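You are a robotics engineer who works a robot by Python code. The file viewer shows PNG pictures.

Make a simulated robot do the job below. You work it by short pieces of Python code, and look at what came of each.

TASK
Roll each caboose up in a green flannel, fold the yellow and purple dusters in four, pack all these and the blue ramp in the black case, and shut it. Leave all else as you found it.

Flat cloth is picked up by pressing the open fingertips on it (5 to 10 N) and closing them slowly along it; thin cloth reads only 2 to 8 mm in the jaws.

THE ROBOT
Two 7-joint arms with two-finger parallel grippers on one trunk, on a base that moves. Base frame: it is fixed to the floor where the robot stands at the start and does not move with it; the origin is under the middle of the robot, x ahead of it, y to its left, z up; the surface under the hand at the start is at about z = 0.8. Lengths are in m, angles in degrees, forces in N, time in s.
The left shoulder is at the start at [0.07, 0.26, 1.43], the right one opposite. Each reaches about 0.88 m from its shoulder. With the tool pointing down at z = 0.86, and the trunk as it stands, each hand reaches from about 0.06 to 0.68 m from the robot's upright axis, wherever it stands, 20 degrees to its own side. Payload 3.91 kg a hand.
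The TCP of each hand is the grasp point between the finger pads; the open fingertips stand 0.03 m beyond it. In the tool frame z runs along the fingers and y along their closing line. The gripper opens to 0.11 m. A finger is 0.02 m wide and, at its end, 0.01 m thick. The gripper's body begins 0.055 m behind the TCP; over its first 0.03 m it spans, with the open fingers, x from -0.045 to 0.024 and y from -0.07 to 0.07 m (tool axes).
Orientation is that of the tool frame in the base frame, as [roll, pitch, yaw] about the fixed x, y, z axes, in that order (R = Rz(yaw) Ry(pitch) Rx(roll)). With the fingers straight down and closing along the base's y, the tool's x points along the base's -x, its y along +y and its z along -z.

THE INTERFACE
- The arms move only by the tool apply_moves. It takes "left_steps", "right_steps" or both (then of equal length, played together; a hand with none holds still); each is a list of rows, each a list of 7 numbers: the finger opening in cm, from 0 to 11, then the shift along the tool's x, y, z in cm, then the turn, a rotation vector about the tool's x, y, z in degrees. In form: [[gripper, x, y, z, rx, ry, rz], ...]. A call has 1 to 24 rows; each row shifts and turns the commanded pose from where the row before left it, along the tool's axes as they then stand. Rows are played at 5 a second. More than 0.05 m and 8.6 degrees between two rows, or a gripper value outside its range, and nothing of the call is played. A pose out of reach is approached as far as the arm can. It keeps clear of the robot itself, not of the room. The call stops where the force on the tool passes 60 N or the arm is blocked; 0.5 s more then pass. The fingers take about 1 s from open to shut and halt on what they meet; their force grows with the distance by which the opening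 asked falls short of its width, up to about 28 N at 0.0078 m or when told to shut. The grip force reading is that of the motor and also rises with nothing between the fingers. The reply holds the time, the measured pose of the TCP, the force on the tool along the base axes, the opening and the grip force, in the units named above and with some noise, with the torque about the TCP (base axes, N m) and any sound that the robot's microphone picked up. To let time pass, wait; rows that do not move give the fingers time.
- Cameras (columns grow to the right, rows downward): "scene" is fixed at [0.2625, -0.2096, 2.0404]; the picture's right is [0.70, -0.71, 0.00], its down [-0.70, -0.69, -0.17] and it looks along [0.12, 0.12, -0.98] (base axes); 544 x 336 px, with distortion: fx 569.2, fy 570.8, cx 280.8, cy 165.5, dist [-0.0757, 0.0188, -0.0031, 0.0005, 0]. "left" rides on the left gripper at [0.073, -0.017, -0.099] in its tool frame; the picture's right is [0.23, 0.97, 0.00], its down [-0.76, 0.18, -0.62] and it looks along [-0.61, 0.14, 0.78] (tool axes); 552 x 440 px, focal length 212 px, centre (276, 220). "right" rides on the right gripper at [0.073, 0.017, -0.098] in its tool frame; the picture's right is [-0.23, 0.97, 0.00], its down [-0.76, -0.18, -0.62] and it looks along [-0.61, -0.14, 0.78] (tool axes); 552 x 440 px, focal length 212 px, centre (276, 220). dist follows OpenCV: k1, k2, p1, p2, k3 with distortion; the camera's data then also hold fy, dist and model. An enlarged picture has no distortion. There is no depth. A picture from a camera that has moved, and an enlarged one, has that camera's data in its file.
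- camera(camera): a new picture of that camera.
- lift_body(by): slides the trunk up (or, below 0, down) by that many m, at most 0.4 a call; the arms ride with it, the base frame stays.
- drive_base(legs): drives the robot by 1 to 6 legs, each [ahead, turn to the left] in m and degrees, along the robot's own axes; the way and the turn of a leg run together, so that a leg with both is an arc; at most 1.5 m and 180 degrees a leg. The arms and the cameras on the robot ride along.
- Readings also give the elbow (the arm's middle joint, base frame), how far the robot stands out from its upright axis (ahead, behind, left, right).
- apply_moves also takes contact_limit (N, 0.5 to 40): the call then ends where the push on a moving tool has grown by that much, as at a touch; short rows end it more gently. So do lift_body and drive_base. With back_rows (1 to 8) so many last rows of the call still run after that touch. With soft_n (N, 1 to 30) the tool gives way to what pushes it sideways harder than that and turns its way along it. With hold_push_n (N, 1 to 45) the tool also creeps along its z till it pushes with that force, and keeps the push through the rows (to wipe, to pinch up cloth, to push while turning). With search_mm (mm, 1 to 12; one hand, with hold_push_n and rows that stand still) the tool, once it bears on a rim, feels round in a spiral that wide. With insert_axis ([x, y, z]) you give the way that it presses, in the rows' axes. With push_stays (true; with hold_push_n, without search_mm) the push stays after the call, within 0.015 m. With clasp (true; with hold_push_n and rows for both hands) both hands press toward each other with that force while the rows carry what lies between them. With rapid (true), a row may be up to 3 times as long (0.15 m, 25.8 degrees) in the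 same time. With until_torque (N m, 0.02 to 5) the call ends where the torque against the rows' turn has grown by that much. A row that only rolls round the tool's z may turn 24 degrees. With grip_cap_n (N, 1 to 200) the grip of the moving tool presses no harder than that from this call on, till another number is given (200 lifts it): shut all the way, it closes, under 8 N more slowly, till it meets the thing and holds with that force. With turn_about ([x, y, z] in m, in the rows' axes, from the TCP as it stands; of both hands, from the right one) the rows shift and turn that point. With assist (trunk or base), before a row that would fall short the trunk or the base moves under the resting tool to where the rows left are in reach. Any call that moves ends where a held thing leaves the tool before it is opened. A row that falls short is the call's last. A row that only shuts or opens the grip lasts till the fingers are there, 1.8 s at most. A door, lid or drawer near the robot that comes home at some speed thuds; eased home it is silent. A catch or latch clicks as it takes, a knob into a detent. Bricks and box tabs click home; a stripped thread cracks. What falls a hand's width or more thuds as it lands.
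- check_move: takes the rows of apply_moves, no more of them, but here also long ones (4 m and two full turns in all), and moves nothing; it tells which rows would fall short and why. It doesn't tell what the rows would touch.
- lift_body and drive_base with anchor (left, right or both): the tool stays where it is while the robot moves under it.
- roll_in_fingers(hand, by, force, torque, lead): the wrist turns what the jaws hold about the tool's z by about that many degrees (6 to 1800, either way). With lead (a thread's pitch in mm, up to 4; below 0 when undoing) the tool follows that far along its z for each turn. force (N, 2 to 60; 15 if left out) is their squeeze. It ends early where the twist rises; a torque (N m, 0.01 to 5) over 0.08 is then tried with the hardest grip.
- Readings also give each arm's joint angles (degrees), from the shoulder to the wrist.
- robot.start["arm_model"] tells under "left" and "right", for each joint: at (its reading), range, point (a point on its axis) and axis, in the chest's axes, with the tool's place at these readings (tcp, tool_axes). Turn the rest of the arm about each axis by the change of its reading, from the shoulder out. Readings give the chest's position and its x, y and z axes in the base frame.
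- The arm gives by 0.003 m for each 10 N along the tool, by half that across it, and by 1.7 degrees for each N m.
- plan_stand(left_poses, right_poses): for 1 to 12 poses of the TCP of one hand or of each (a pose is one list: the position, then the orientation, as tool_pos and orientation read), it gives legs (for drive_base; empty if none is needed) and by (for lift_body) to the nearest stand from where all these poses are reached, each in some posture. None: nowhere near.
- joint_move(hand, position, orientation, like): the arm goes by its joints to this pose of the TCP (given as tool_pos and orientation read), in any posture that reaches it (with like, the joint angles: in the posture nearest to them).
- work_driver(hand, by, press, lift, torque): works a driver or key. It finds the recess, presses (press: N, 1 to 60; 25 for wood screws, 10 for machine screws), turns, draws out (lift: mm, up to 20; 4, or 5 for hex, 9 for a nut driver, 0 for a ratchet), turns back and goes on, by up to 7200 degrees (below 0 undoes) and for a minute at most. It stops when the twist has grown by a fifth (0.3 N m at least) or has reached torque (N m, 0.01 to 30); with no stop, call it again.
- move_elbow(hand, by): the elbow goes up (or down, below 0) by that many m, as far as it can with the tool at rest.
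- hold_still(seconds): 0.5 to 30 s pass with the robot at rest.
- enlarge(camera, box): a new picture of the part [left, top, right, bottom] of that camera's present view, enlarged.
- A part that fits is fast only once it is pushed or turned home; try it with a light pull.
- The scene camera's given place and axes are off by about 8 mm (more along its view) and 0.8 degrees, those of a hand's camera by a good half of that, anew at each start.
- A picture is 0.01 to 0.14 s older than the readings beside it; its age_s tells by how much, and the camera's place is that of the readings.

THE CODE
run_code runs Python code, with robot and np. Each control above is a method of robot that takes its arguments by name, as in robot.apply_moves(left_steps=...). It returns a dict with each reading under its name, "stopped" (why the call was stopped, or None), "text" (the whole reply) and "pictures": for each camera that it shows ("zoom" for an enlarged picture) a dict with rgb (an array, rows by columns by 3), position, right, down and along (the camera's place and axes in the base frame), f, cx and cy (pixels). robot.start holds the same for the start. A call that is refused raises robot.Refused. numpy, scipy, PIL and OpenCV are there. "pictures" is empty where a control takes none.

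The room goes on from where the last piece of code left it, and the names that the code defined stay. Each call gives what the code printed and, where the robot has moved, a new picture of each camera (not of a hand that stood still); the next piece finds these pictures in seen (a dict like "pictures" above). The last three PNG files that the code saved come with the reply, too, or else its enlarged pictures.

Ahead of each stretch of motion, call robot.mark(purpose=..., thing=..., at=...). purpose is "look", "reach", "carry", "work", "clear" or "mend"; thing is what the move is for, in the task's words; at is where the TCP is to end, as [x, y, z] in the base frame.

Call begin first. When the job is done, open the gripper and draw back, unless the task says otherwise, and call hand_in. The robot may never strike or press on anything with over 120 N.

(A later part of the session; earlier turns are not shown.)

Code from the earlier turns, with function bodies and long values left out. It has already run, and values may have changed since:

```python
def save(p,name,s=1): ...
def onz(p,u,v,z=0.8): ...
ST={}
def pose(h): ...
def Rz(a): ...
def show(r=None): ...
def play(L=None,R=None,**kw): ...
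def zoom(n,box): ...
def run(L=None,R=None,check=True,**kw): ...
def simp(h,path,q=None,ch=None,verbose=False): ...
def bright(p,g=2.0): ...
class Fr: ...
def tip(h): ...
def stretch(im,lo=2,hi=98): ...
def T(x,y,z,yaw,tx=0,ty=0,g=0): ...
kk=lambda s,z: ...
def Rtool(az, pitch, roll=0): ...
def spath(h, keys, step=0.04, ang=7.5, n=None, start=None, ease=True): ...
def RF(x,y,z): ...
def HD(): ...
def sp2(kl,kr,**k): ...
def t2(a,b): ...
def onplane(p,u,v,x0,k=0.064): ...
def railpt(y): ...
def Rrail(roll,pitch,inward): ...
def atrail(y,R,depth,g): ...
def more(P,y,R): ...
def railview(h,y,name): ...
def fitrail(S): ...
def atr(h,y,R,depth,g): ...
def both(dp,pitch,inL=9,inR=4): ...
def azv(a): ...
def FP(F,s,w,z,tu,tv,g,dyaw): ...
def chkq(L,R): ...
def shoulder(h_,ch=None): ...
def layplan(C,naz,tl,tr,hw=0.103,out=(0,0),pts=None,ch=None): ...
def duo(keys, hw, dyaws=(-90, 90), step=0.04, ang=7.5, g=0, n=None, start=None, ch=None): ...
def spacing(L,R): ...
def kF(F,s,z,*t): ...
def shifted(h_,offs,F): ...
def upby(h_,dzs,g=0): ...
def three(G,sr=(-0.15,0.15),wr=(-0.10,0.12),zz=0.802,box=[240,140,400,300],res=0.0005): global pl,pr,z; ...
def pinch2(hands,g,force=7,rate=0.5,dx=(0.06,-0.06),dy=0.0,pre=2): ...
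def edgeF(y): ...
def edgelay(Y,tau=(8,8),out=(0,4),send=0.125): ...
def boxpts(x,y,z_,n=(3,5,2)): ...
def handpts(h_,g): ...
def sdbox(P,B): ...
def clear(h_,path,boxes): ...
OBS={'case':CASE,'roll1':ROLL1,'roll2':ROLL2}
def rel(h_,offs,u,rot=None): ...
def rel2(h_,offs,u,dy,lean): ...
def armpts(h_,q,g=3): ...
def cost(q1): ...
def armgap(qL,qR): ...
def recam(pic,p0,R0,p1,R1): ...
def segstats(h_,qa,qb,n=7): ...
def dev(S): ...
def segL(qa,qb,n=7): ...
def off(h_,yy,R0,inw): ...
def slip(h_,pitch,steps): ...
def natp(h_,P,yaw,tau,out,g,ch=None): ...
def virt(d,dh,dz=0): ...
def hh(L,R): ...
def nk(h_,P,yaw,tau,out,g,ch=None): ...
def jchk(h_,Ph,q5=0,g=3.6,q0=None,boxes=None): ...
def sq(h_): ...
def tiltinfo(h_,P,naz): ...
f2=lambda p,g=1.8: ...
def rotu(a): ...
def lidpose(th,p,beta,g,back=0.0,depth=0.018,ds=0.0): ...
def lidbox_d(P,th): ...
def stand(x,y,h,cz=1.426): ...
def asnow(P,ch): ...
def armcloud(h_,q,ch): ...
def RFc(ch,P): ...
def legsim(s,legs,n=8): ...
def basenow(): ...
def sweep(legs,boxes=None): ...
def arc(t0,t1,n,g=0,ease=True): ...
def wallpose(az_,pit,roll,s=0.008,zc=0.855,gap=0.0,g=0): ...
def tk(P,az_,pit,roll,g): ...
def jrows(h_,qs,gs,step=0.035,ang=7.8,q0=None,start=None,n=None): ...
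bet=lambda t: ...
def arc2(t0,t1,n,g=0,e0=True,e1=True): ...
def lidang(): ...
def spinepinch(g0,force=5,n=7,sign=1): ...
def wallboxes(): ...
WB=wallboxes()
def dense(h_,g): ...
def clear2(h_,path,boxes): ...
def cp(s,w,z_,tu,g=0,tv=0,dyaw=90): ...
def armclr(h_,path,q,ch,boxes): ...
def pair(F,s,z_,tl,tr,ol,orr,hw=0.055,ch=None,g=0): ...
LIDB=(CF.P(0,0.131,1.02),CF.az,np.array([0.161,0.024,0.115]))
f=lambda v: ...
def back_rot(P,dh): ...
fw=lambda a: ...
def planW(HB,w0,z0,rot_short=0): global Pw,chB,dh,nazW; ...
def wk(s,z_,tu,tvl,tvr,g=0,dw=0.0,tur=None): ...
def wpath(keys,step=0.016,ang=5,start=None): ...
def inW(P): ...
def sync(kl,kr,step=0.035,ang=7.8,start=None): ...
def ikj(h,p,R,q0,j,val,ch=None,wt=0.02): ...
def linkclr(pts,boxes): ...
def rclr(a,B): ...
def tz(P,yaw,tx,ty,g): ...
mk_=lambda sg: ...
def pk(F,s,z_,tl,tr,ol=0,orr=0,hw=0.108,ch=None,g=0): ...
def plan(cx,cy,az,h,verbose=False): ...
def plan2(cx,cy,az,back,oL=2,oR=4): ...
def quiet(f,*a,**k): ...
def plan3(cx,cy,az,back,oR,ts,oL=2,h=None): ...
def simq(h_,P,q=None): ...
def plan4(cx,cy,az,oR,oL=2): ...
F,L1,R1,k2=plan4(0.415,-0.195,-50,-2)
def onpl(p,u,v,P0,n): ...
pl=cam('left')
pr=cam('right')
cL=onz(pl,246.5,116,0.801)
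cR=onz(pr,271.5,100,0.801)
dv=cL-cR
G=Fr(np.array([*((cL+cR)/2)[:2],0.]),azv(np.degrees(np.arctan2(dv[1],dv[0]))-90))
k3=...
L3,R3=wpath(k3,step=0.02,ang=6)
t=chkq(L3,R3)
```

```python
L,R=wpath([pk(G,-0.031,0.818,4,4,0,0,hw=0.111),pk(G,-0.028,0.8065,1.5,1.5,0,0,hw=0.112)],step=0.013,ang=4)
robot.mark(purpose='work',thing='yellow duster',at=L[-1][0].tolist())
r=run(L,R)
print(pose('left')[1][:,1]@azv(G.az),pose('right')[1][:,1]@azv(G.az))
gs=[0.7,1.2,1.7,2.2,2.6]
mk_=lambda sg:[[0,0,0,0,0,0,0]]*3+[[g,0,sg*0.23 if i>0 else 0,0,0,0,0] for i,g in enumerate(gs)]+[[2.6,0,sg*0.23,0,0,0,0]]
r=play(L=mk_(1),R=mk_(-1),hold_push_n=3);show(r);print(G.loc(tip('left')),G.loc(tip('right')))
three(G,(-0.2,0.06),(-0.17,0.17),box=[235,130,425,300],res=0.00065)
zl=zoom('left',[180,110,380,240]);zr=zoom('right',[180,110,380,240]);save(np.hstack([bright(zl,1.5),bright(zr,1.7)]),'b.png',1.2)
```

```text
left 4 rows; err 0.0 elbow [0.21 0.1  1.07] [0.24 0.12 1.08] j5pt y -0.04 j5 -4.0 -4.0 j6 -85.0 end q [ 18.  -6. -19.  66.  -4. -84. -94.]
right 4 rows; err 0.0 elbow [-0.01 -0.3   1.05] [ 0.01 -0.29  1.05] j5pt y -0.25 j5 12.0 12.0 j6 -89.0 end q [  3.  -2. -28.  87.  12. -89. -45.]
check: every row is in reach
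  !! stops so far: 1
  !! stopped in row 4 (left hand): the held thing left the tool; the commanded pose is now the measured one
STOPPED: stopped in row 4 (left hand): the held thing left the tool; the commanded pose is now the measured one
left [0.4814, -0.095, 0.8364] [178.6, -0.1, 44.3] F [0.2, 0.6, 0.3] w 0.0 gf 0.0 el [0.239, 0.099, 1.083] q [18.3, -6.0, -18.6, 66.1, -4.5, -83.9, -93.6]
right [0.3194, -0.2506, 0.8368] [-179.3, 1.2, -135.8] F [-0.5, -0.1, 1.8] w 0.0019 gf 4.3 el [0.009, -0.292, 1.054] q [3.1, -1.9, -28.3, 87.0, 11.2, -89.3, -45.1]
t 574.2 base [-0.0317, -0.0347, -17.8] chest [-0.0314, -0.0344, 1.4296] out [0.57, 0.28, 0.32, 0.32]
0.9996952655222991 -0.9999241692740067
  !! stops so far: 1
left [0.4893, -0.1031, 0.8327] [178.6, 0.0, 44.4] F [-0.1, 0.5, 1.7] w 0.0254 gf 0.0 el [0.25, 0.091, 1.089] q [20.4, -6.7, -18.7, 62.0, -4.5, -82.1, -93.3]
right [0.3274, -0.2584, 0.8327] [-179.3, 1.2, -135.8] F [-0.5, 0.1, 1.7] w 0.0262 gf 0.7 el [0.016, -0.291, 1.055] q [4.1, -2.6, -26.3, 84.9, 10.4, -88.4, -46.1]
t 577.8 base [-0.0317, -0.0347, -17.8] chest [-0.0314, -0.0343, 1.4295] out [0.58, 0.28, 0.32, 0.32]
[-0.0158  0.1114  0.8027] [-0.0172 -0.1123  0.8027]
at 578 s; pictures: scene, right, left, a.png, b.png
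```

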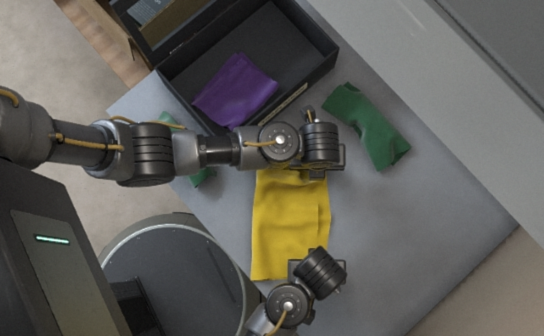

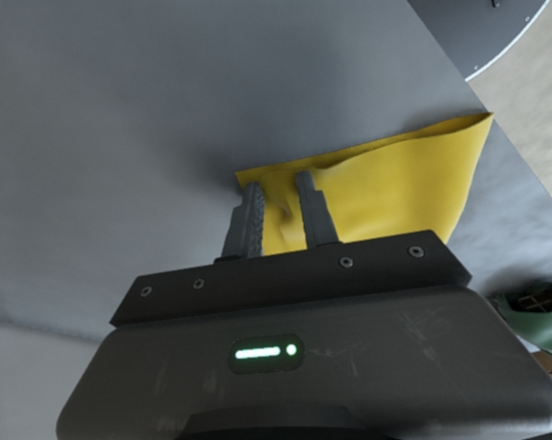

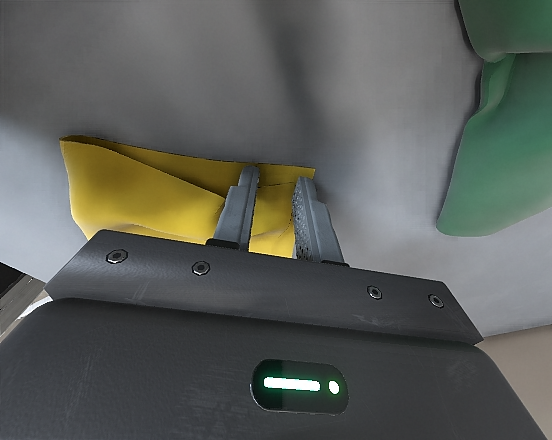

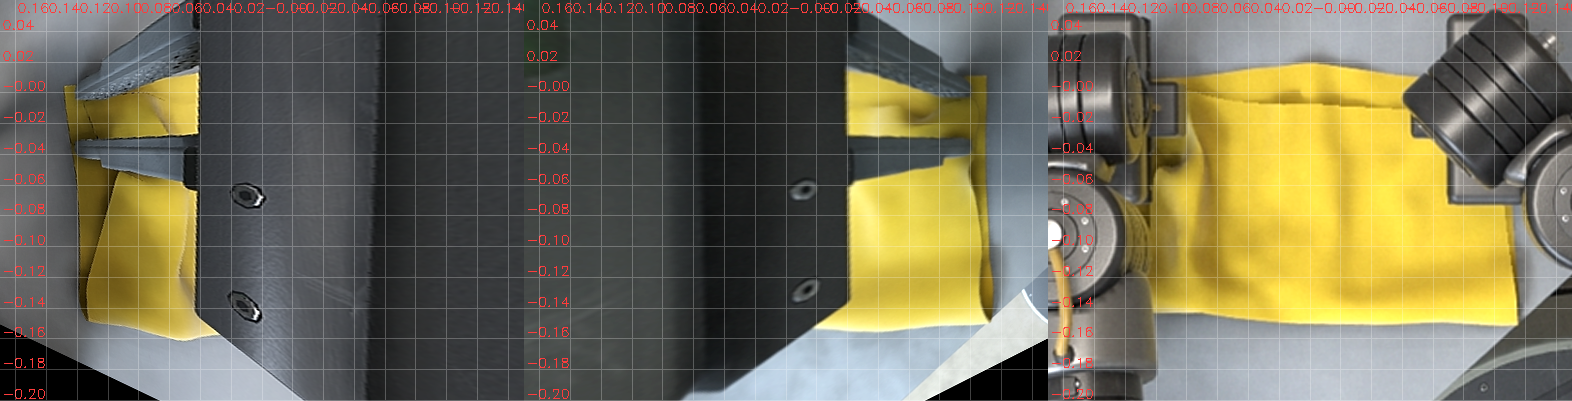

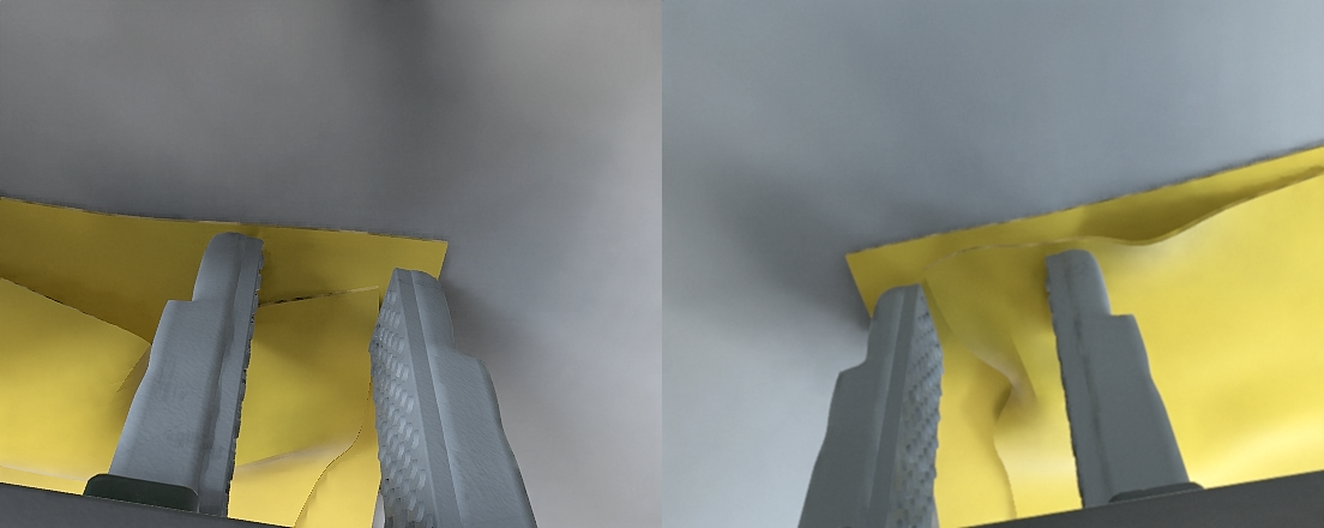

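```python
P2=Fr(np.array([*G.P(-0.076,-0.004,0)[:2],0.]),azv(G.az+92));az=P2.az;print(P2.O,az)
kl=[natp('left',G.P(-0.018,0.111,0.83),G.az-88,3,1,2.8),natp('left',G.P(-0.075,0.092,0.85),G.az-52,7,2,4.5),natp('left',G.P(-0.13,0.035,0.85),G.az-12,7,2,6.4),natp('left',P2.P(0,0.057,0.835),az-90,3,1,6.4)]
kr=[natp('right',G.P(-0.018,-0.112,0.83),G.az+92,3,0,2.8),natp('right',G.P(-0.012,-0.085,0.85),G.az+128,7,1,4.5),natp('right',G.P(-0.012,-0.03,0.85),G.az+168,7,2,6.4),natp('right',P2.P(0,-0.057,0.835),az+90,3,2,6.4)]
L,R=sync(kl,kr,step=0.028,ang=7.8);simq('left',L);simq('right',R);print(chkq(L,R),len(L));print(hh(L,R));clear('left',L,OBS);clear('right',R,OBS);armclr('left',L,None,None,{'lid':LIDB})
ql=simp('left',L)[0];qr=simp('right',R)[0]
```

```text
[ 0.365  -0.1407  0.    ] 46.095357411386885
left err 0.0 elbow [0.16 0.1  1.05] [0.24 0.18 1.08] j2 -6.0 4.0 j4 98.0 j5 -4.0 44.0 j6 -94.0 -85.0
right err 0.0 elbow [ 0.01 -0.3   1.05] [ 0.11 -0.28  1.08] j2 -8.0 -1.0 j4 94.0 j5 -26.0 10.0 j6 -93.0 -88.0
every row is in reach 14
[0.127 0.126 0.123 0.116 0.106 0.095 0.081 0.068 0.056 0.047 0.043 0.036
 0.023 0.016]
left {'case': (0.042, 7), 'roll1': (0.067, 1), 'roll2': (0.093, 12), 'wall': 0.302, 'minz': 0.8196}
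right {'case': (0.135, 14), 'roll1': (0.136, 14), 'roll2': (0.174, 14), 'wall': 0.144, 'minz': 0.8198}
  left err 0.0 j2 margin 5.2 {'lid': 0.148} j5 -4.0 44.0 j6 -94.0 j4 98.0 end [  5.   1. -51.  93.  44. -94. -19.] el [0.16 0.16 1.05]
left 14 rows; err 0.0 elbow [0.16 0.1  1.05] [0.24 0.18 1.08] j5pt y -0.06 j5 -4.0 44.0 j6 -94.0 end q [  5.   1. -51.  93.  44. -94. -19.]
right 14 rows; err 0.0 elbow [ 0.01 -0.3   1.05] [ 0.11 -0.28  1.08] j5pt y -0.26 j5 -26.0 10.0 j6 -93.0 end q [ 18.  -8. -32.  72. -26. -88. -96.]
at 578 s; pictures: scene
```

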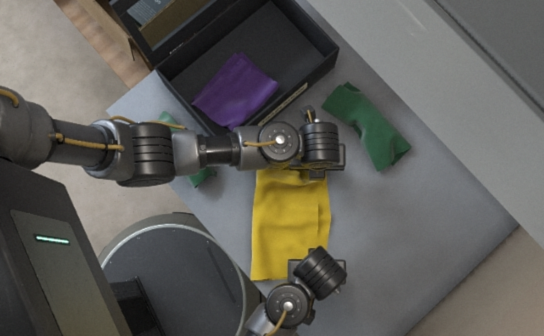

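```python
robot.mark(purpose='reach',thing='yellow duster',at=P2.P(0,0.055,0.835).tolist())
r=run(L,R)
three(P2,(-0.17,0.17),(-0.12,0.12),box=[235,130,425,300],res=0.0005)
```

```text
left 14 rows; err 0.0 elbow [0.16 0.1  1.05] [0.24 0.18 1.08] j5pt y -0.06 j5 -4.0 44.0 j6 -94.0 end q [  5.   1. -51.  93.  44. -94. -19.]
right 14 rows; err 0.0 elbow [ 0.01 -0.3   1.05] [ 0.11 -0.28  1.08] j5pt y -0.26 j5 -26.0 10.0 j6 -93.0 end q [ 18.  -8. -32.  72. -26. -88. -96.]
check: every row is in reach
  !! stops so far: 1
left [0.3229, -0.1, 0.8638] [179.5, 3.0, 136.0] F [0.5, 0.7, 0.3] w 0.0624 gf 0.0 el [0.158, 0.158, 1.054] q [4.7, 0.8, -50.2, 92.9, 41.1, -93.7, -16.7]
right [0.4045, -0.1803, 0.8648] [-178.2, -3.4, -44.1] F [-0.1, -0.1, 0.7] w 0.065 gf 0.1 el [0.109, -0.284, 1.083] q [18.1, -7.5, -31.7, 71.6, -27.9, -87.2, -93.7]
t 581.4 base [-0.0317, -0.0347, -17.8] chest [-0.0311, -0.0346, 1.4296] out [0.54, 0.28, 0.33, 0.32]
at 581 s; pictures: scene, right, left, a.png
```

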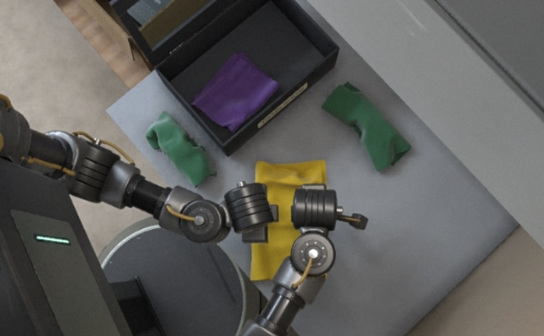

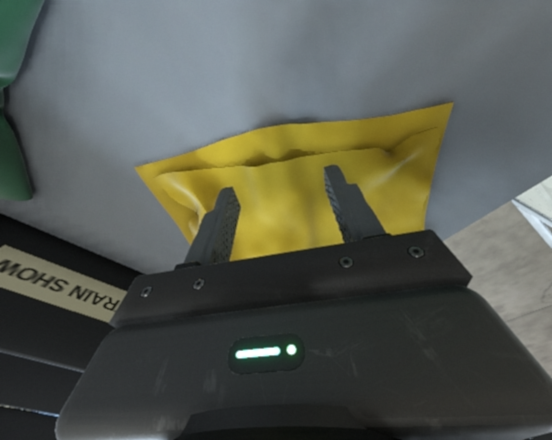

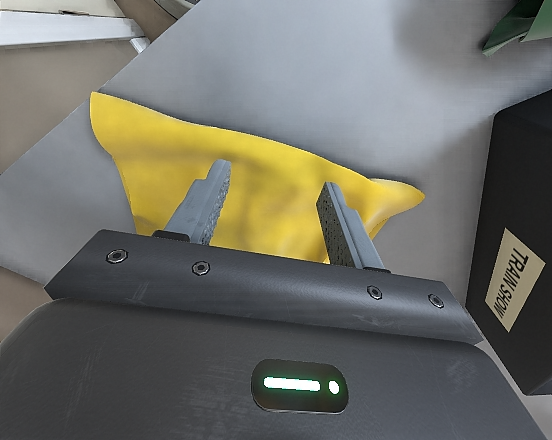

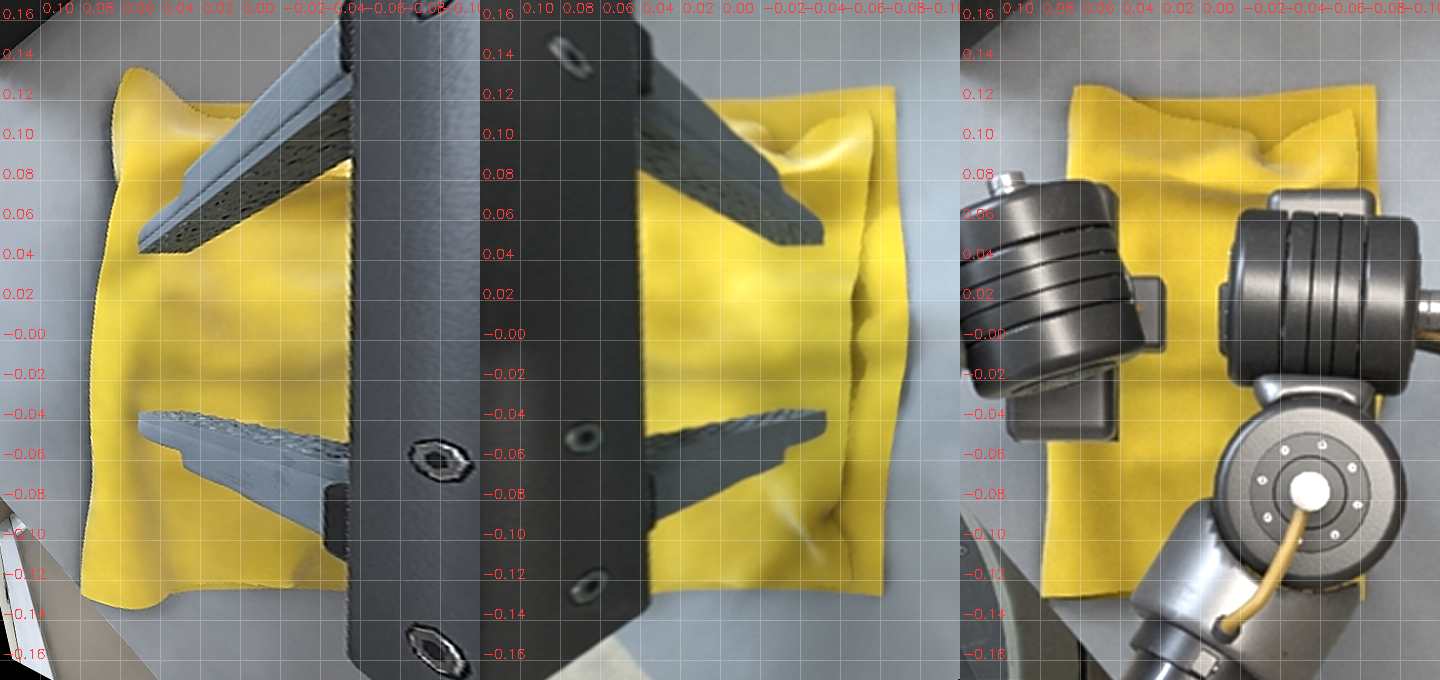

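```python
L,R=sp2([natp('left',P2.P(0.001,0.055,0.8085),az-90,0.5,0,6.4)],[natp('right',P2.P(0.001,-0.0525,0.8085),az+90,0,1,6.4)],step=0.014);print(hh(L,R))
r=run(L,R)
robot.mark(purpose='work',thing='yellow duster',at=pose('right')[0].tolist())
r=pinch2(('left','right'),6.4,dx=(0.015,0.015),pre=3)
print(P2.loc(tip('left')),P2.loc(tip('right')))
three(P2,(-0.17,0.17),(-0.12,0.12),box=[235,130,425,300],res=0.0005)
zl=zoom('left',[160,100,400,260]);zr=zoom('right',[160,100,400,260])
save(bright(zl,1.1),'l.png',1.4);save(bright(zr,1.5),'r.png',1.4)
```

```text
[0.013 0.009 0.006]
left 3 rows; err 0.0 elbow [0.15 0.14 1.05] [0.15 0.15 1.06] j5pt y -0.07 j5 39.0 40.0 j6 -93.0 end q [  4.  -3. -44.  86.  39. -90. -20.]
right 3 rows; err 0.0 elbow [ 0.11 -0.28  1.09] [ 0.12 -0.28  1.09] j5pt y -0.23 j5 -27.0 -27.0 j6 -86.0 end q [ 20.  -9. -32.  63. -27. -84. -94.]
check: every row is in reach
  !! stops so far: 1
left [0.3259, -0.1015, 0.8382] [180.0, 0.7, 136.0] F [0.2, 0.3, 0.2] w 0.0624 gf 0.0 el [0.146, 0.138, 1.055] q [3.6, -3.0, -44.5, 86.2, 38.6, -90.2, -20.0]
right [0.4033, -0.1759, 0.839] [179.1, -0.7, -44.0] F [-0.2, 0.0, 0.7] w 0.065 gf 0.0 el [0.13, -0.283, 1.093] q [21.5, -8.6, -32.3, 61.5, -31.9, -83.6, -89.2]
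t 582.8 base [-0.0317, -0.0347, -17.8] chest [-0.0312, -0.0342, 1.4295] out [0.54, 0.28, 0.33, 0.32]
  !! stops so far: 1
left [0.3251, -0.1013, 0.832] [-179.8, 0.9, 136.1] F [2.2, 0.2, 6.7] w 0.0058 gf 3.6 el [0.141, 0.135, 1.055] q [2.9, -3.8, -42.9, 85.1, 37.6, -88.6, -20.4]
right [0.4038, -0.1763, 0.8319] [179.6, -0.7, -43.6] F [-0.6, 1.2, 5.4] w 0.0101 gf 25.5 el [0.133, -0.286, 1.094] q [22.1, -8.3, -33.2, 59.6, -31.9, -81.3, -89.1]
t 594.1 base [-0.0317, -0.0347, -17.8] chest [-0.0322, -0.0336, 1.4294] out [0.54, 0.28, 0.32, 0.32]
[0.0006 0.0556 0.802 ] [ 0.001  -0.053   0.8019]
at 594 s; pictures: scene, right, left, a.png, l.png, r.png
```

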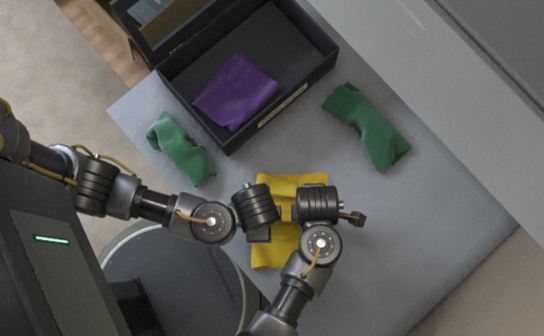

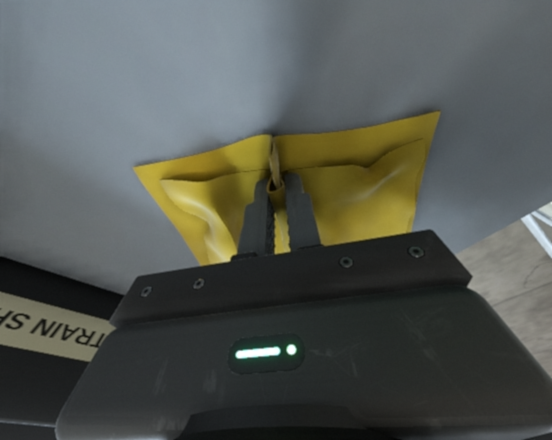

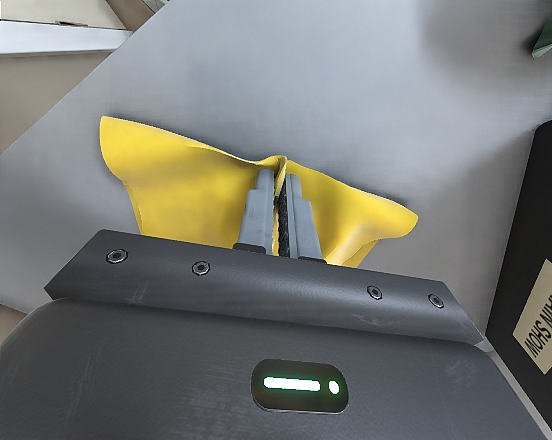

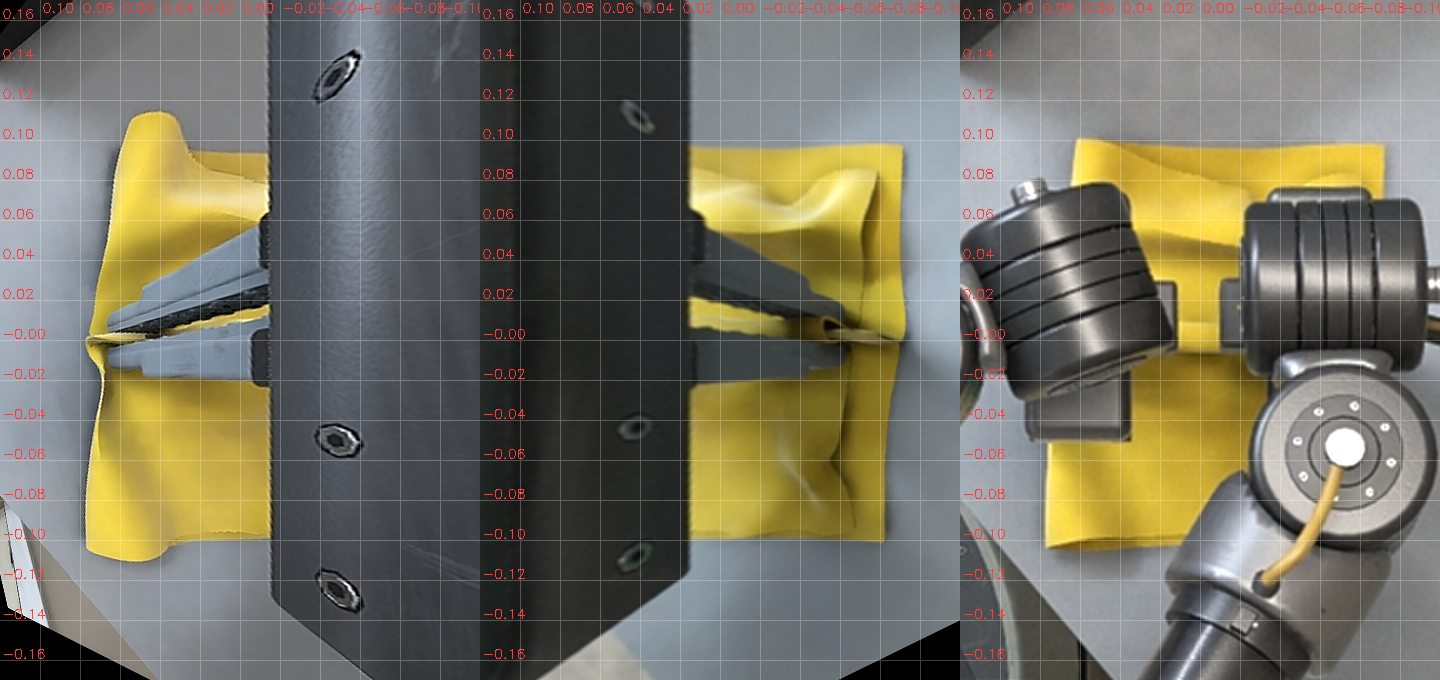

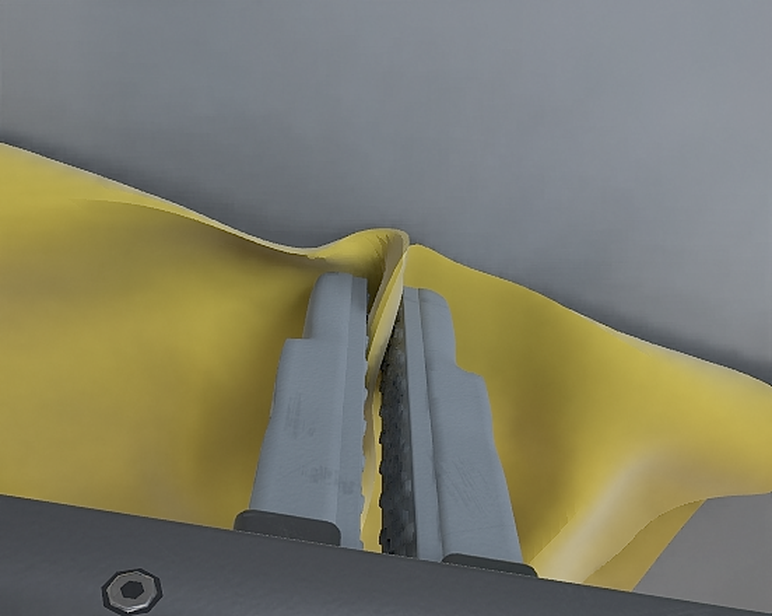

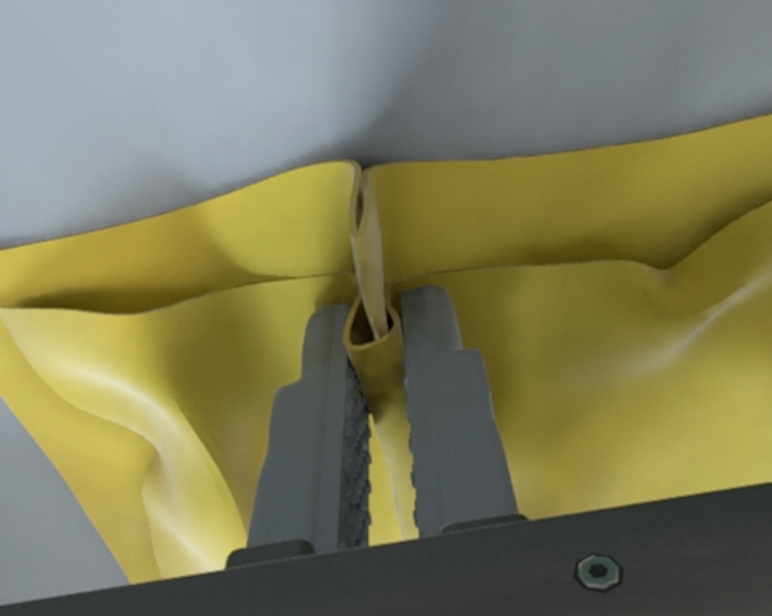

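```python
hwn=np.linalg.norm(tip('left')-tip('right'))/2;dw=-0.004;print(hwn)
b0_=basenow();legs=[[0.085,0],[0,43.4]];S_=legsim(b0_,legs);be=S_[-1];print(be)
chB=stand(be[0],be[1],be[2],1.429)
def tob(k):  # pose at the end stand -> the same pose relative to the robot as it stands now
    M_=Rz(b0_[2]-be[2]);return (np.array([b0_[0],b0_[1],0])+M_@(k[0]-np.array([be[0],be[1],0])),M_@k[1],k[2])
for s0,z0,tu,tv in[(0.0,1.015,30,-22),(0.0,1.0,28,-18),(0.01,1.015,36,-22),(-0.02,1.015,30,-25)]:
    kB=wk(s0,z0,tu,tv,tv,dw=dw);kA=tuple(tob(k) for k in kB)
    cA=(kA[0][0]+kA[1][0])/2;print('##',s0,z0,tu,tv,cA.round(3))
    Pm=Fr(np.array([*P2.P(0.008,-0.012,0)[:2],0.]),azv(P2.az-1))
    k1=[(FP(P2,0.001,0.0556,0.83,0,0,0,-90),FP(P2,0.001,-0.053,0.83,0,0,0,90)),(FP(Pm,0,hwn,0.905,7,-6,0,-90),FP(Pm,0,-hwn,0.905,7,-6,0,90)),kA]
    L1,R1=wpath(k1,step=0.022,ang=5);ql=simq('left',L1);qr=simq('right',R1);clear('left',L1,OBS)
    k2=[wk(0.05,0.955,36,-14,-14,dw=dw),wk(0.076,0.912,38,-10,-10,dw=dw)]
    L2,R2=wpath(k2,step=0.018,ang=5,start=kB)
    armclr('left',L2,ql,chB,{'lid':LIDB});armclr('right',R2,qr,chB,{'lid':LIDB});clear2('left',L2,WB);clear2('right',R2,WB)
    print(chkq(L1+asnow(L2,chB),R1+asnow(R2,chB)),hh(L1,R1).min())
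```

```text
0.054304885153269
(np.float64(0.0492309983830818), np.float64(-0.060684100921863986), 25.6)
## 0.0 1.015 30 -22 [ 0.411 -0.182  1.039]
left err 0.0045 elbow [0.15 0.14 1.05] [0.35 0.18 1.13] j2 -3.0 11.0 j4 112.0 j5 0.0 40.0 j6 -115.0 -92.0
right err 0.0 elbow [ 0.08 -0.34  1.07] [ 0.13 -0.27  1.09] j2 -10.0 1.0 j4 108.0 j5 -38.0 -33.0 j6 -95.0 -84.0
left {'case': (0.076, 1), 'roll1': (0.186, 1), 'roll2': (0.091, 1), 'wall': 0.259, 'minz': 0.8134}
  left err 0.0035 j2 margin 9 {'lid': 0.054} j5 -0.0 0.0 j6 -115.0 j4 110.0 end [  33.   10.  -79.   91.   -0. -108.   38.] el [0.18 0.33 1.12]
  right err 0.0 j2 margin 9 {'lid': 0.104} j5 -33.0 -29.0 j6 -82.0 j4 106.0 end [ 20.  -1. -31.  79. -29. -54. -84.] el [ 0.35 -0.18  1.08]
left {'near': (0.026, 9), 'far': (0.234, 9), 'front': (0.076, 9), 'back': (0.025, 9), 'lid': (0.03, 9), 'minz': 0.9056}
right {'near': (0.099, 9), 'far': (0.117, 9), 'front': (0.076, 9), 'back': (0.025, 9), 'lid': (0.029, 9), 'minz': 0.9056}
left hand would fall short: row 11, 12 (row 11: joint 6 at its end (1 is at the shoulder); short by 0.006 m and 1.0 degrees; the last pose is in reach with the trunk moved by -0.4 m; with assist the robot looks for a place from which the rows are in reach) 0.006
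## 0.0 1.0 28 -18 [ 0.412 -0.183  1.025]
left err 0.0029 elbow [0.15 0.14 1.05] [0.34 0.18 1.12] j2 -3.0 11.0 j4 109.0 j5 0.0 40.0 j6 -115.0 -92.0
right err 0.0 elbow [ 0.08 -0.3   1.07] [ 0.13 -0.27  1.09] j2 -10.0 -5.0 j4 104.0 j5 -38.0 -33.0 j6 -95.0 -84.0
left {'case': (0.076, 1), 'roll1': (0.187, 1), 'roll2': (0.092, 1), 'wall': 0.254, 'minz': 0.8139}
  left err 0.0019 j2 margin 9 {'lid': 0.053} j5 -2.0 0.0 j6 -115.0 j4 108.0 end [  33.    9.  -79.   91.   -1. -108.   39.] el [0.18 0.33 1.12]
  right err 0.0 j2 margin 5.9 {'lid': 0.104} j5 -36.0 -28.0 j6 -83.0 j4 103.0 end [ 18.  -3. -27.  79. -28. -55. -90.] el [ 0.34 -0.17  1.08]
left {'near': (0.026, 8), 'far': (0.234, 8), 'front': (0.076, 8), 'back': (0.025, 8), 'lid': (0.03, 8), 'minz': 0.9056}
right {'near': (0.099, 8), 'far': (0.117, 8), 'front': (0.076, 8), 'back': (0.025, 8), 'lid': (0.029, 8), 'minz': 0.9056}
left hand would fall short: row 11 (row 11: joint 6 at its end (1 is at the shoulder); short by 0.005 m and 1.0 degrees; the last pose is in reach with the trunk moved by -0.4 m; with assist the robot looks for a place from which the rows are in reach) 0.006
## 0.01 1.015 36 -22 [ 0.416 -0.176  1.038]
left err 0.012 elbow [0.15 0.14 1.05] [0.35 0.18 1.14] j2 -3.0 11.0 j4 111.0 j5 0.0 40.0 j6 -115.0 -92.0
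right err 0.0 elbow [ 0.07 -0.36  1.07] [ 0.13 -0.27  1.09] j2 -10.0 5.0 j4 108.0 j5 -38.0 -27.0 j6 -95.0 -76.0
left {'case': (0.076, 1), 'roll1': (0.186, 1), 'roll2': (0.091, 1), 'wall': 0.261, 'minz': 0.8134}
  left err 0.0096 j2 margin 9 {'lid': 0.055} j5 0.0 1.0 j6 -115.0 j4 108.0 end [  34.   10.  -80.   91.    1. -108.   38.] el [0.18 0.33 1.12]
  right err 0.0 j2 margin 9 {'lid': 0.104} j5 -31.0 -27.0 j6 -75.0 j4 106.0 end [ 20.  -1. -31.  79. -29. -54. -84.] el [ 0.35 -0.18  1.08]
left {'near': (0.026, 8), 'far': (0.234, 8), 'front': (0.076, 8), 'back': (0.025, 8), 'lid': (0.03, 8), 'minz': 0.9056}
right {'near': (0.099, 8), 'far': (0.117, 8), 'front': (0.076, 8), 'back': (0.025, 8), 'lid': (0.029, 8), 'minz': 0.9056}
left hand would fall short: row 11, 12, 13 (row 11: joint 6 at its end (1 is at the shoulder); short by 0.012 m and 4.0 degrees; the last pose is in reach with the trunk moved by -0.4 m; with assist the robot looks for a place from which the rows are in reach) 0.006
## -0.02 1.015 30 -25 [ 0.395 -0.194  1.039]
left err 0.0025 elbow [0.15 0.14 1.05] [0.36 0.18 1.14] j2 -3.0 11.0 j4 112.0 j5 0.0 40.0 j6 -115.0 -92.0
right err 0.0 elbow [ 0.07 -0.38  1.07] [ 0.13 -0.27  1.09] j2 -10.0 8.0 j4 111.0 j5 -38.0 -32.0 j6 -95.0 -83.0
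left {'case': (0.076, 1), 'roll1': (0.187, 1), 'roll2': (0.091, 1), 'wall': 0.249, 'minz': 0.8138}
  left err 0.002 j2 margin 9 {'lid': 0.054} j5 0.0 1.0 j6 -115.0 j4 111.0 end [  34.   10.  -80.   91.    1. -108.   38.] el [0.18 0.33 1.12]
  right err 0.0 j2 margin 9 {'lid': 0.104} j5 -33.0 -30.0 j6 -82.0 j4 110.0 end [ 22.   1. -34.  79. -30. -53. -80.] el [ 0.37 -0.18  1.09]
left {'near': (0.026, 9), 'far': (0.234, 9), 'front': (0.076, 9), 'back': (0.025, 9), 'lid': (0.03, 9), 'minz': 0.9056}
right {'near': (0.099, 9), 'far': (0.117, 9), 'front': (0.076, 9), 'back': (0.025, 9), 'lid': (0.029, 9), 'minz': 0.9056}
left hand would fall short: row 12 (row 12: joint 6 at its end (1 is at the shoulder); short by 0.004 m and 1.0 degrees; the last pose is in reach with the trunk moved by -0.4 m; with assist the robot looks for a place from which the rows are in reach) 0.005
at 594 s; pictures: scene
```

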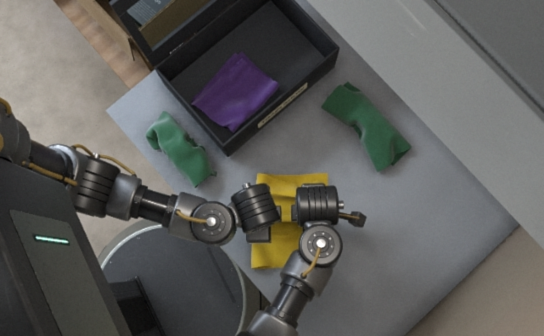

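```python
for s0,z0,tu,tv in[(-0.01,1.0,14,-22),(-0.01,1.005,18,-24),(-0.01,0.99,16,-18)]:
    kB=wk(s0,z0,tu,tv,tv,dw=dw);kA=tuple(tob(k) for k in kB)
    cA=(kA[0][0]+kA[1][0])/2;print('##',s0,z0,tu,tv,cA.round(3))
    Pm=Fr(np.array([*P2.P(0.004,-0.010,0)[:2],0.]),azv(P2.az-1))
    k1=[(FP(P2,0.001,0.0556,0.83,0,0,0,-90),FP(P2,0.001,-0.053,0.83,0,0,0,90)),(FP(Pm,0,hwn,0.905,5,-6,0,-90),FP(Pm,0,-hwn,0.905,5,-6,0,90)),kA]
    L1,R1=wpath(k1,step=0.022,ang=5);ql=simq('left',L1);qr=simq('right',R1);clear('left',L1,OBS)
    k2=[wk(0.045,0.955,27,-15,-15,dw=dw),wk(0.076,0.915,37,-10,-10,dw=dw)]
    L2,R2=wpath(k2,step=0.018,ang=5,start=kB)
    armclr('left',L2,ql,chB,{'lid':LIDB});armclr('right',R2,qr,chB,{'lid':LIDB});clear2('left',L2,WB);clear2('right',R2,WB)
    print(chkq(L1+asnow(L2,chB),R1+asnow(R2,chB)),hh(L1,R1).min())
```

```text
## -0.01 1.0 14 -22 [ 0.409 -0.183  1.027]
left err 0.0 elbow [0.15 0.14 1.05] [0.33 0.19 1.12] j2 -3.0 12.0 j4 114.0 j5 31.0 40.0 j6 -108.0 -92.0
right err 0.0 elbow [ 0.1  -0.31  1.08] [ 0.13 -0.27  1.09] j2 -10.0 -4.0 j4 101.0 j5 -38.0 -33.0 j6 -100.0 -84.0
left {'case': (0.076, 1), 'roll1': (0.187, 1), 'roll2': (0.092, 1), 'wall': 0.266, 'minz': 0.8139}
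  left err 0.0 j2 margin 9 {'lid': 0.064} j5 25.0 30.0 j6 -109.0 j4 113.0 end [  38.   10.  -90.   91.   25. -108.   23.] el [0.19 0.33 1.13]
  right err 0.0 j2 margin 8.1 {'lid': 0.099} j5 -37.0 -30.0 j6 -96.0 j4 100.0 end [ 21.  -1. -31.  79. -30. -56. -83.] el [ 0.36 -0.17  1.08]
left {'near': (0.031, 8), 'far': (0.235, 8), 'front': (0.08, 8), 'back': (0.026, 8), 'lid': (0.029, 8), 'minz': 0.9087}
right {'near': (0.1, 8), 'far': (0.12, 8), 'front': (0.08, 8), 'back': (0.026, 8), 'lid': (0.027, 8), 'minz': 0.9087}
every row is in reach 0.006
## -0.01 1.005 18 -24 [ 0.407 -0.184  1.031]
left err 0.0 elbow [0.15 0.14 1.05] [0.35 0.19 1.13] j2 -3.0 12.0 j4 115.0 j5 28.0 40.0 j6 -108.0 -91.0
right err 0.0 elbow [ 0.09 -0.33  1.08] [ 0.13 -0.27  1.09] j2 -10.0 -0.0 j4 104.0 j5 -38.0 -33.0 j6 -98.0 -84.0
left {'case': (0.076, 1), 'roll1': (0.186, 1), 'roll2': (0.091, 1), 'wall': 0.264, 'minz': 0.813}
  left err 0.0 j2 margin 9 {'lid': 0.064} j5 24.0 28.0 j6 -109.0 j4 113.0 end [  38.   10.  -90.   91.   24. -108.   23.] el [0.19 0.33 1.13]
  right err 0.0 j2 margin 9 {'lid': 0.099} j5 -36.0 -31.0 j6 -93.0 j4 102.0 end [ 21.  -1. -32.  79. -31. -55. -82.] el [ 0.36 -0.18  1.09]
left {'near': (0.031, 8), 'far': (0.235, 8), 'front': (0.08, 8), 'back': (0.026, 8), 'lid': (0.029, 8), 'minz': 0.9087}
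right {'near': (0.1, 8), 'far': (0.12, 8), 'front': (0.08, 8), 'back': (0.026, 8), 'lid': (0.027, 8), 'minz': 0.9087}
every row is in reach 0.006
## -0.01 0.99 16 -18 [ 0.409 -0.186  1.017]
left err 0.0 elbow [0.15 0.14 1.05] [0.33 0.18 1.12] j2 -3.0 10.0 j4 111.0 j5 31.0 40.0 j6 -110.0 -91.0
right err 0.0 elbow [ 0.1  -0.3   1.08] [ 0.13 -0.27  1.09] j2 -10.0 -6.0 j4 100.0 j5 -38.0 -33.0 j6 -98.0 -84.0
left {'case': (0.076, 1), 'roll1': (0.186, 1), 'roll2': (0.091, 1), 'wall': 0.259, 'minz': 0.8134}
  left err 0.0 j2 margin 9 {'lid': 0.064} j5 25.0 30.0 j6 -110.0 j4 110.0 end [  38.   10.  -90.   91.   25. -108.   23.] el [0.19 0.33 1.13]
  right err 0.0 j2 margin 5.3 {'lid': 0.099} j5 -37.0 -30.0 j6 -94.0 j4 99.0 end [ 20.  -2. -29.  79. -30. -56. -86.] el [ 0.35 -0.17  1.08]
left {'near': (0.031, 8), 'far': (0.235, 8), 'front': (0.08, 8), 'back': (0.026, 8), 'lid': (0.029, 8), 'minz': 0.9087}
right {'near': (0.1, 8), 'far': (0.12, 8), 'front': (0.08, 8), 'back': (0.026, 8), 'lid': (0.027, 8), 'minz': 0.9087}
every row is in reach 0.006
at 594 s; pictures: scene
```

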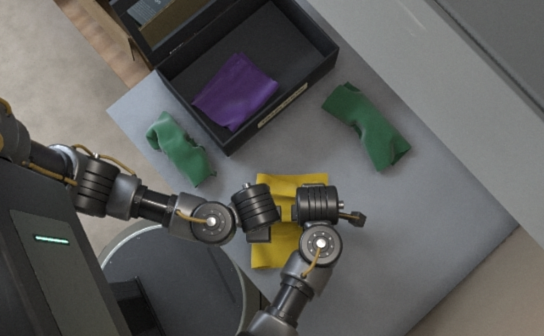

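```python
kB=wk(-0.01,1.0,14,-20,-20,dw=dw);kA=tuple(tob(k) for k in kB)
k1=[(FP(P2,0.001,0.0556,0.83,0,0,0,-90),FP(P2,0.001,-0.053,0.83,0,0,0,90)),(FP(Pm,0,hwn,0.905,4,-5,0,-90),FP(Pm,0,-hwn,0.905,4,-5,0,90)),kA]
L1,R1=wpath(k1,step=0.018,ang=4.5)
robot.mark(purpose='work',thing='yellow duster',at=((kA[0][0]+kA[1][0])/2).tolist())
r=run(L1,R1)
zl=zoom('left',[130,40,430,270]);zr=zoom('right',[130,40,430,270])
save(bright(zl,1.1),'l.png',1.4);save(bright(zr,1.5),'r.png',1.4)
```

```text
left 14 rows; err 0.0 elbow [0.15 0.14 1.05] [0.32 0.18 1.11] j5pt y -0.07 j5 31.0 40.0 j6 -109.0 end q [  32.   10.  -78.  113.   31. -109.   16.]
right 14 rows; err 0.0 elbow [ 0.1  -0.31  1.08] [ 0.13 -0.26  1.09] j5pt y -0.26 j5 -37.0 -32.0 j6 -100.0 end q [ 19.  -5. -28. 101. -32. -99. -88.]
check: every row is in reach
  !! stops so far: 1
left [0.3721, -0.1452, 1.024] [165.2, 19.0, 128.0] F [0.8, 0.5, -0.2] w 0.0031 gf 28.0 el [0.263, 0.159, 1.081] q [20.8, 6.2, -58.3, 113.2, -1.4, -108.2, 27.9]
right [0.447, -0.2234, 1.0246] [-165.7, -19.6, -52.1] F [-0.7, 0.0, 0.6] w 0.0101 gf 24.6 el [0.312, -0.412, 1.363] q [81.6, 3.2, -111.7, 95.9, -68.4, -34.7, 33.7]
t 600.6 base [-0.0317, -0.0347, -17.8] chest [-0.0311, -0.0342, 1.4297] out [0.54, 0.28, 0.35, 0.33]
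at 601 s; pictures: scene, right, left, l.png, r.png
```

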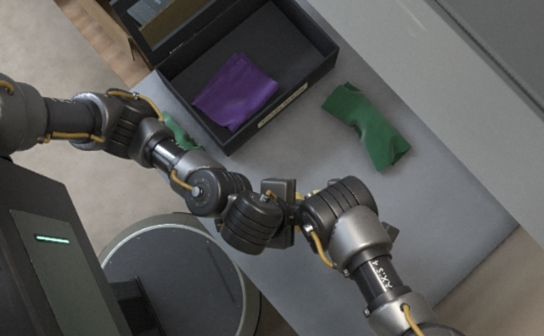

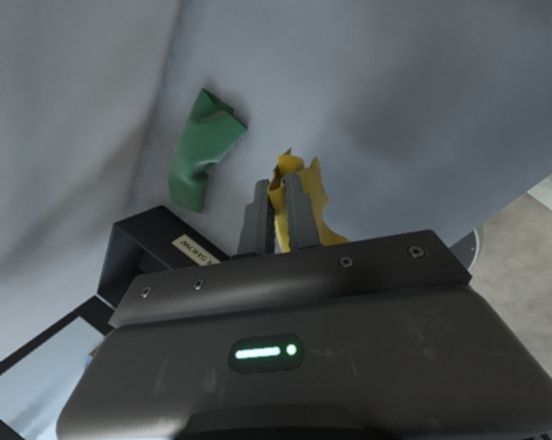

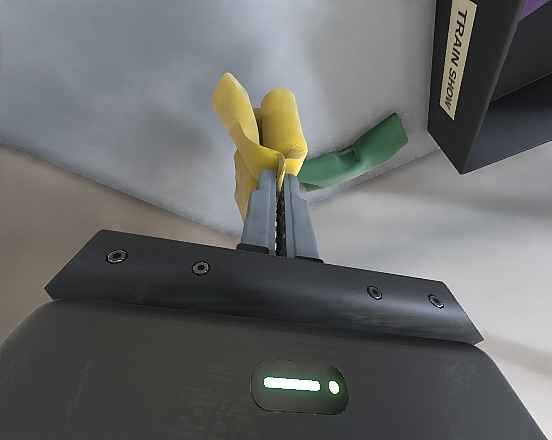

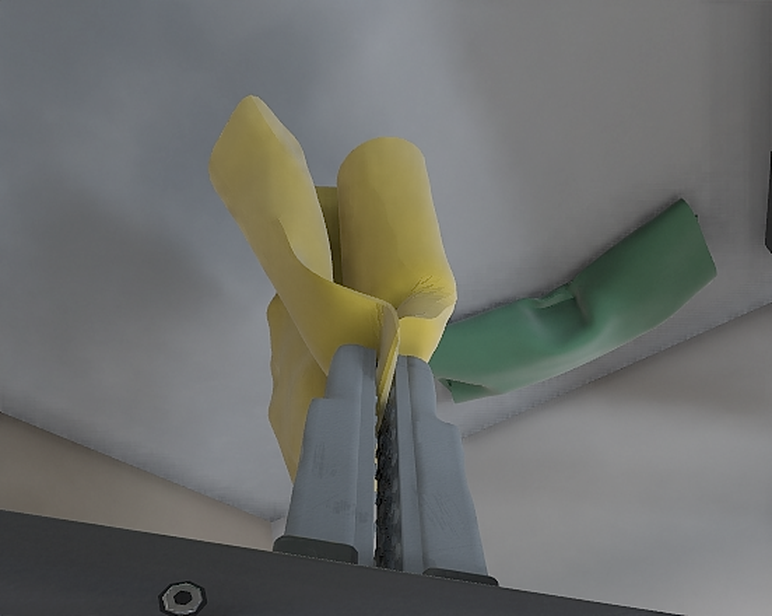

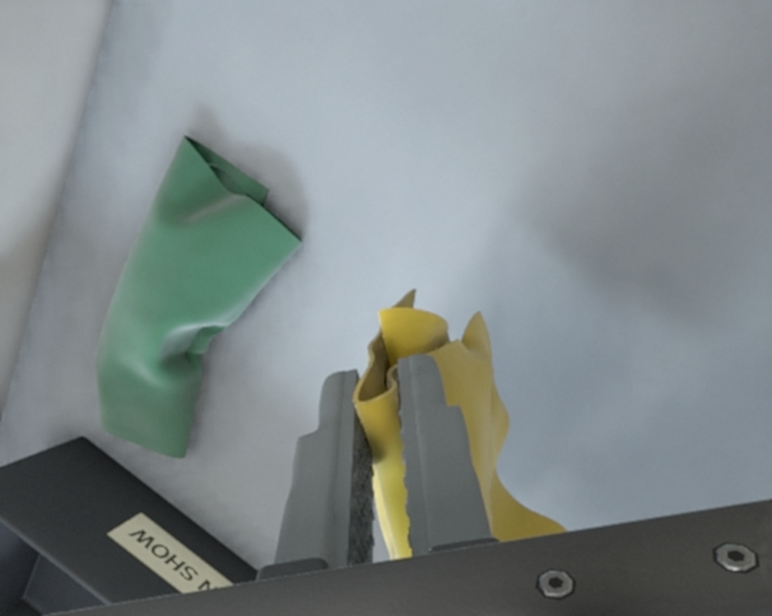

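```python
print(r['text'])
q=np.array(ST['right_joint angles']);p,R_=pose('right')
for kk in (R1[-1],R1[9],R1[6]):
    q=ikj('right',kk[0],kk[1],np.array(ST['right_joint angles']),2,-111)[0]
    for v in np.arange(-111,-40,12):
        q,e,pts=ikj('right',kk[0],kk[1],q,2,v);print(kk[0].round(2),q.round(),round(e,4),pts[3].round(3),round(pts[3][1]+0.47+0.038*pts[3][0],3))
```

```text
clock: 600.6
left_tool_pos: [0.3721, -0.1452, 1.024]
left_orientation: [165.2, 19.0, 128.0]
left_contact_force: [0.8, 0.5, -0.2]
left_moment: [-0.11, 0.09, -0.04]
left_width: 0.0031
left_gripper_force: 28.0
left_joint angles: [20.8, 6.2, -58.3, 113.2, -1.4, -108.2, 27.9]
left_elbow: [0.263, 0.159, 1.081]
right_tool_pos: [0.447, -0.2234, 1.0246]
right_orientation: [-165.7, -19.6, -52.1]
right_contact_force: [-0.7, 0.0, 0.6]
right_moment: [0.05, -0.01, 0.01]
right_width: 0.0101
right_gripper_force: 24.6
right_joint angles: [81.6, 3.2, -111.7, 95.9, -68.4, -34.7, 33.7]
right_elbow: [0.312, -0.412, 1.363]
left joints allow a turn about the tool's z of: [10.0, -130.0]
right joints allow a turn about the tool's z of: [140.0, -220.0]
trunk travel left (down, up): [-0.94, 0.0]
robot x, y, heading: [-0.0317, -0.0347, -17.8]
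stands out: [0.54, 0.28, 0.35, 0.33]
chest position: [-0.0311, -0.0342, 1.4297]
chest axes: [[0.9508, -0.3097, -0.0002], [0.3097, 0.9508, -0.0001], [0.0002, 0.0, 1.0]]
stops so far: 1
[ 0.45 -0.22  1.03] [  81.    4. -111.   97.  -68.  -35.   33.] 0.0 [ 0.311 -0.416  1.362] 0.065
[ 0.45 -0.22  1.03] [ 74.   6. -99.  95. -77. -41.  29.] 0.0 [ 0.296 -0.427  1.32 ] 0.054
[ 0.45 -0.22  1.03] [ 68.   7. -90.  94. -84. -46.  25.] 0.0 [ 0.284 -0.428  1.288] 0.053
[ 0.45 -0.22  1.03] [ 68.   7. -90.  94. -84. -46.  25.] 0.0002 [ 0.284 -0.428  1.288] 0.052
[ 0.45 -0.22  1.03] [ 68.   7. -90.  94. -84. -46.  25.] 0.0004 [ 0.284 -0.429  1.287] 0.052
[ 0.45 -0.22  1.03] [ 68.   7. -90.  94. -84. -46.  25.] 0.0006 [ 0.283 -0.429  1.287] 0.052
[ 0.42 -0.2   0.98] [  77.    1. -111.   90.  -66.  -29.   27.] 0.0 [ 0.309 -0.397  1.331] 0.085
[ 0.42 -0.2   0.98] [ 69.   4. -99.  89. -75. -35.  22.] 0.0 [ 0.293 -0.406  1.291] 0.075
[ 0.42 -0.2   0.98] [ 62.   4. -87.  87. -83. -42.  17.] 0.0 [ 0.275 -0.405  1.253] 0.075
[ 0.42 -0.2   0.98] [ 61.   4. -86.  86. -84. -43.  17.] 0.0002 [ 0.273 -0.405  1.25 ] 0.075
[ 0.42 -0.2   0.98] [ 61.   4. -86.  86. -84. -43.  17.] 0.0003 [ 0.273 -0.405  1.25 ] 0.075
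[ 0.42 -0.2   0.98] [ 61.   4. -86.  86. -84. -43.  16.] 0.0005 [ 0.273 -0.405  1.249] 0.075
[ 0.41 -0.18  0.94] [  72.   -1. -111.   81.  -64.  -22.   18.] 0.0 [ 0.303 -0.38   1.3  ] 0.101
[ 0.41 -0.18  0.94] [ 65.   1. -99.  79. -72. -29.  12.] 0.0 [ 0.286 -0.388  1.266] 0.093
[ 0.41 -0.18  0.94] [ 59.   2. -87.  77. -79. -37.   7.] 0.0 [ 0.269 -0.387  1.233] 0.093
[ 0.41 -0.18  0.94] [ 54.   2. -78.  75. -84. -44.   3.] 0.0001 [ 0.255 -0.381  1.211] 0.098
[ 0.41 -0.18  0.94] [ 54.   2. -78.  75. -84. -44.   3.] 0.0003 [ 0.254 -0.381  1.21 ] 0.098
[ 0.41 -0.18  0.94] [ 54.   2. -78.  75. -84. -44.   2.] 0.0005 [ 0.254 -0.381  1.21 ] 0.098
at 601 s; pictures: none, as the robot has not moved
```

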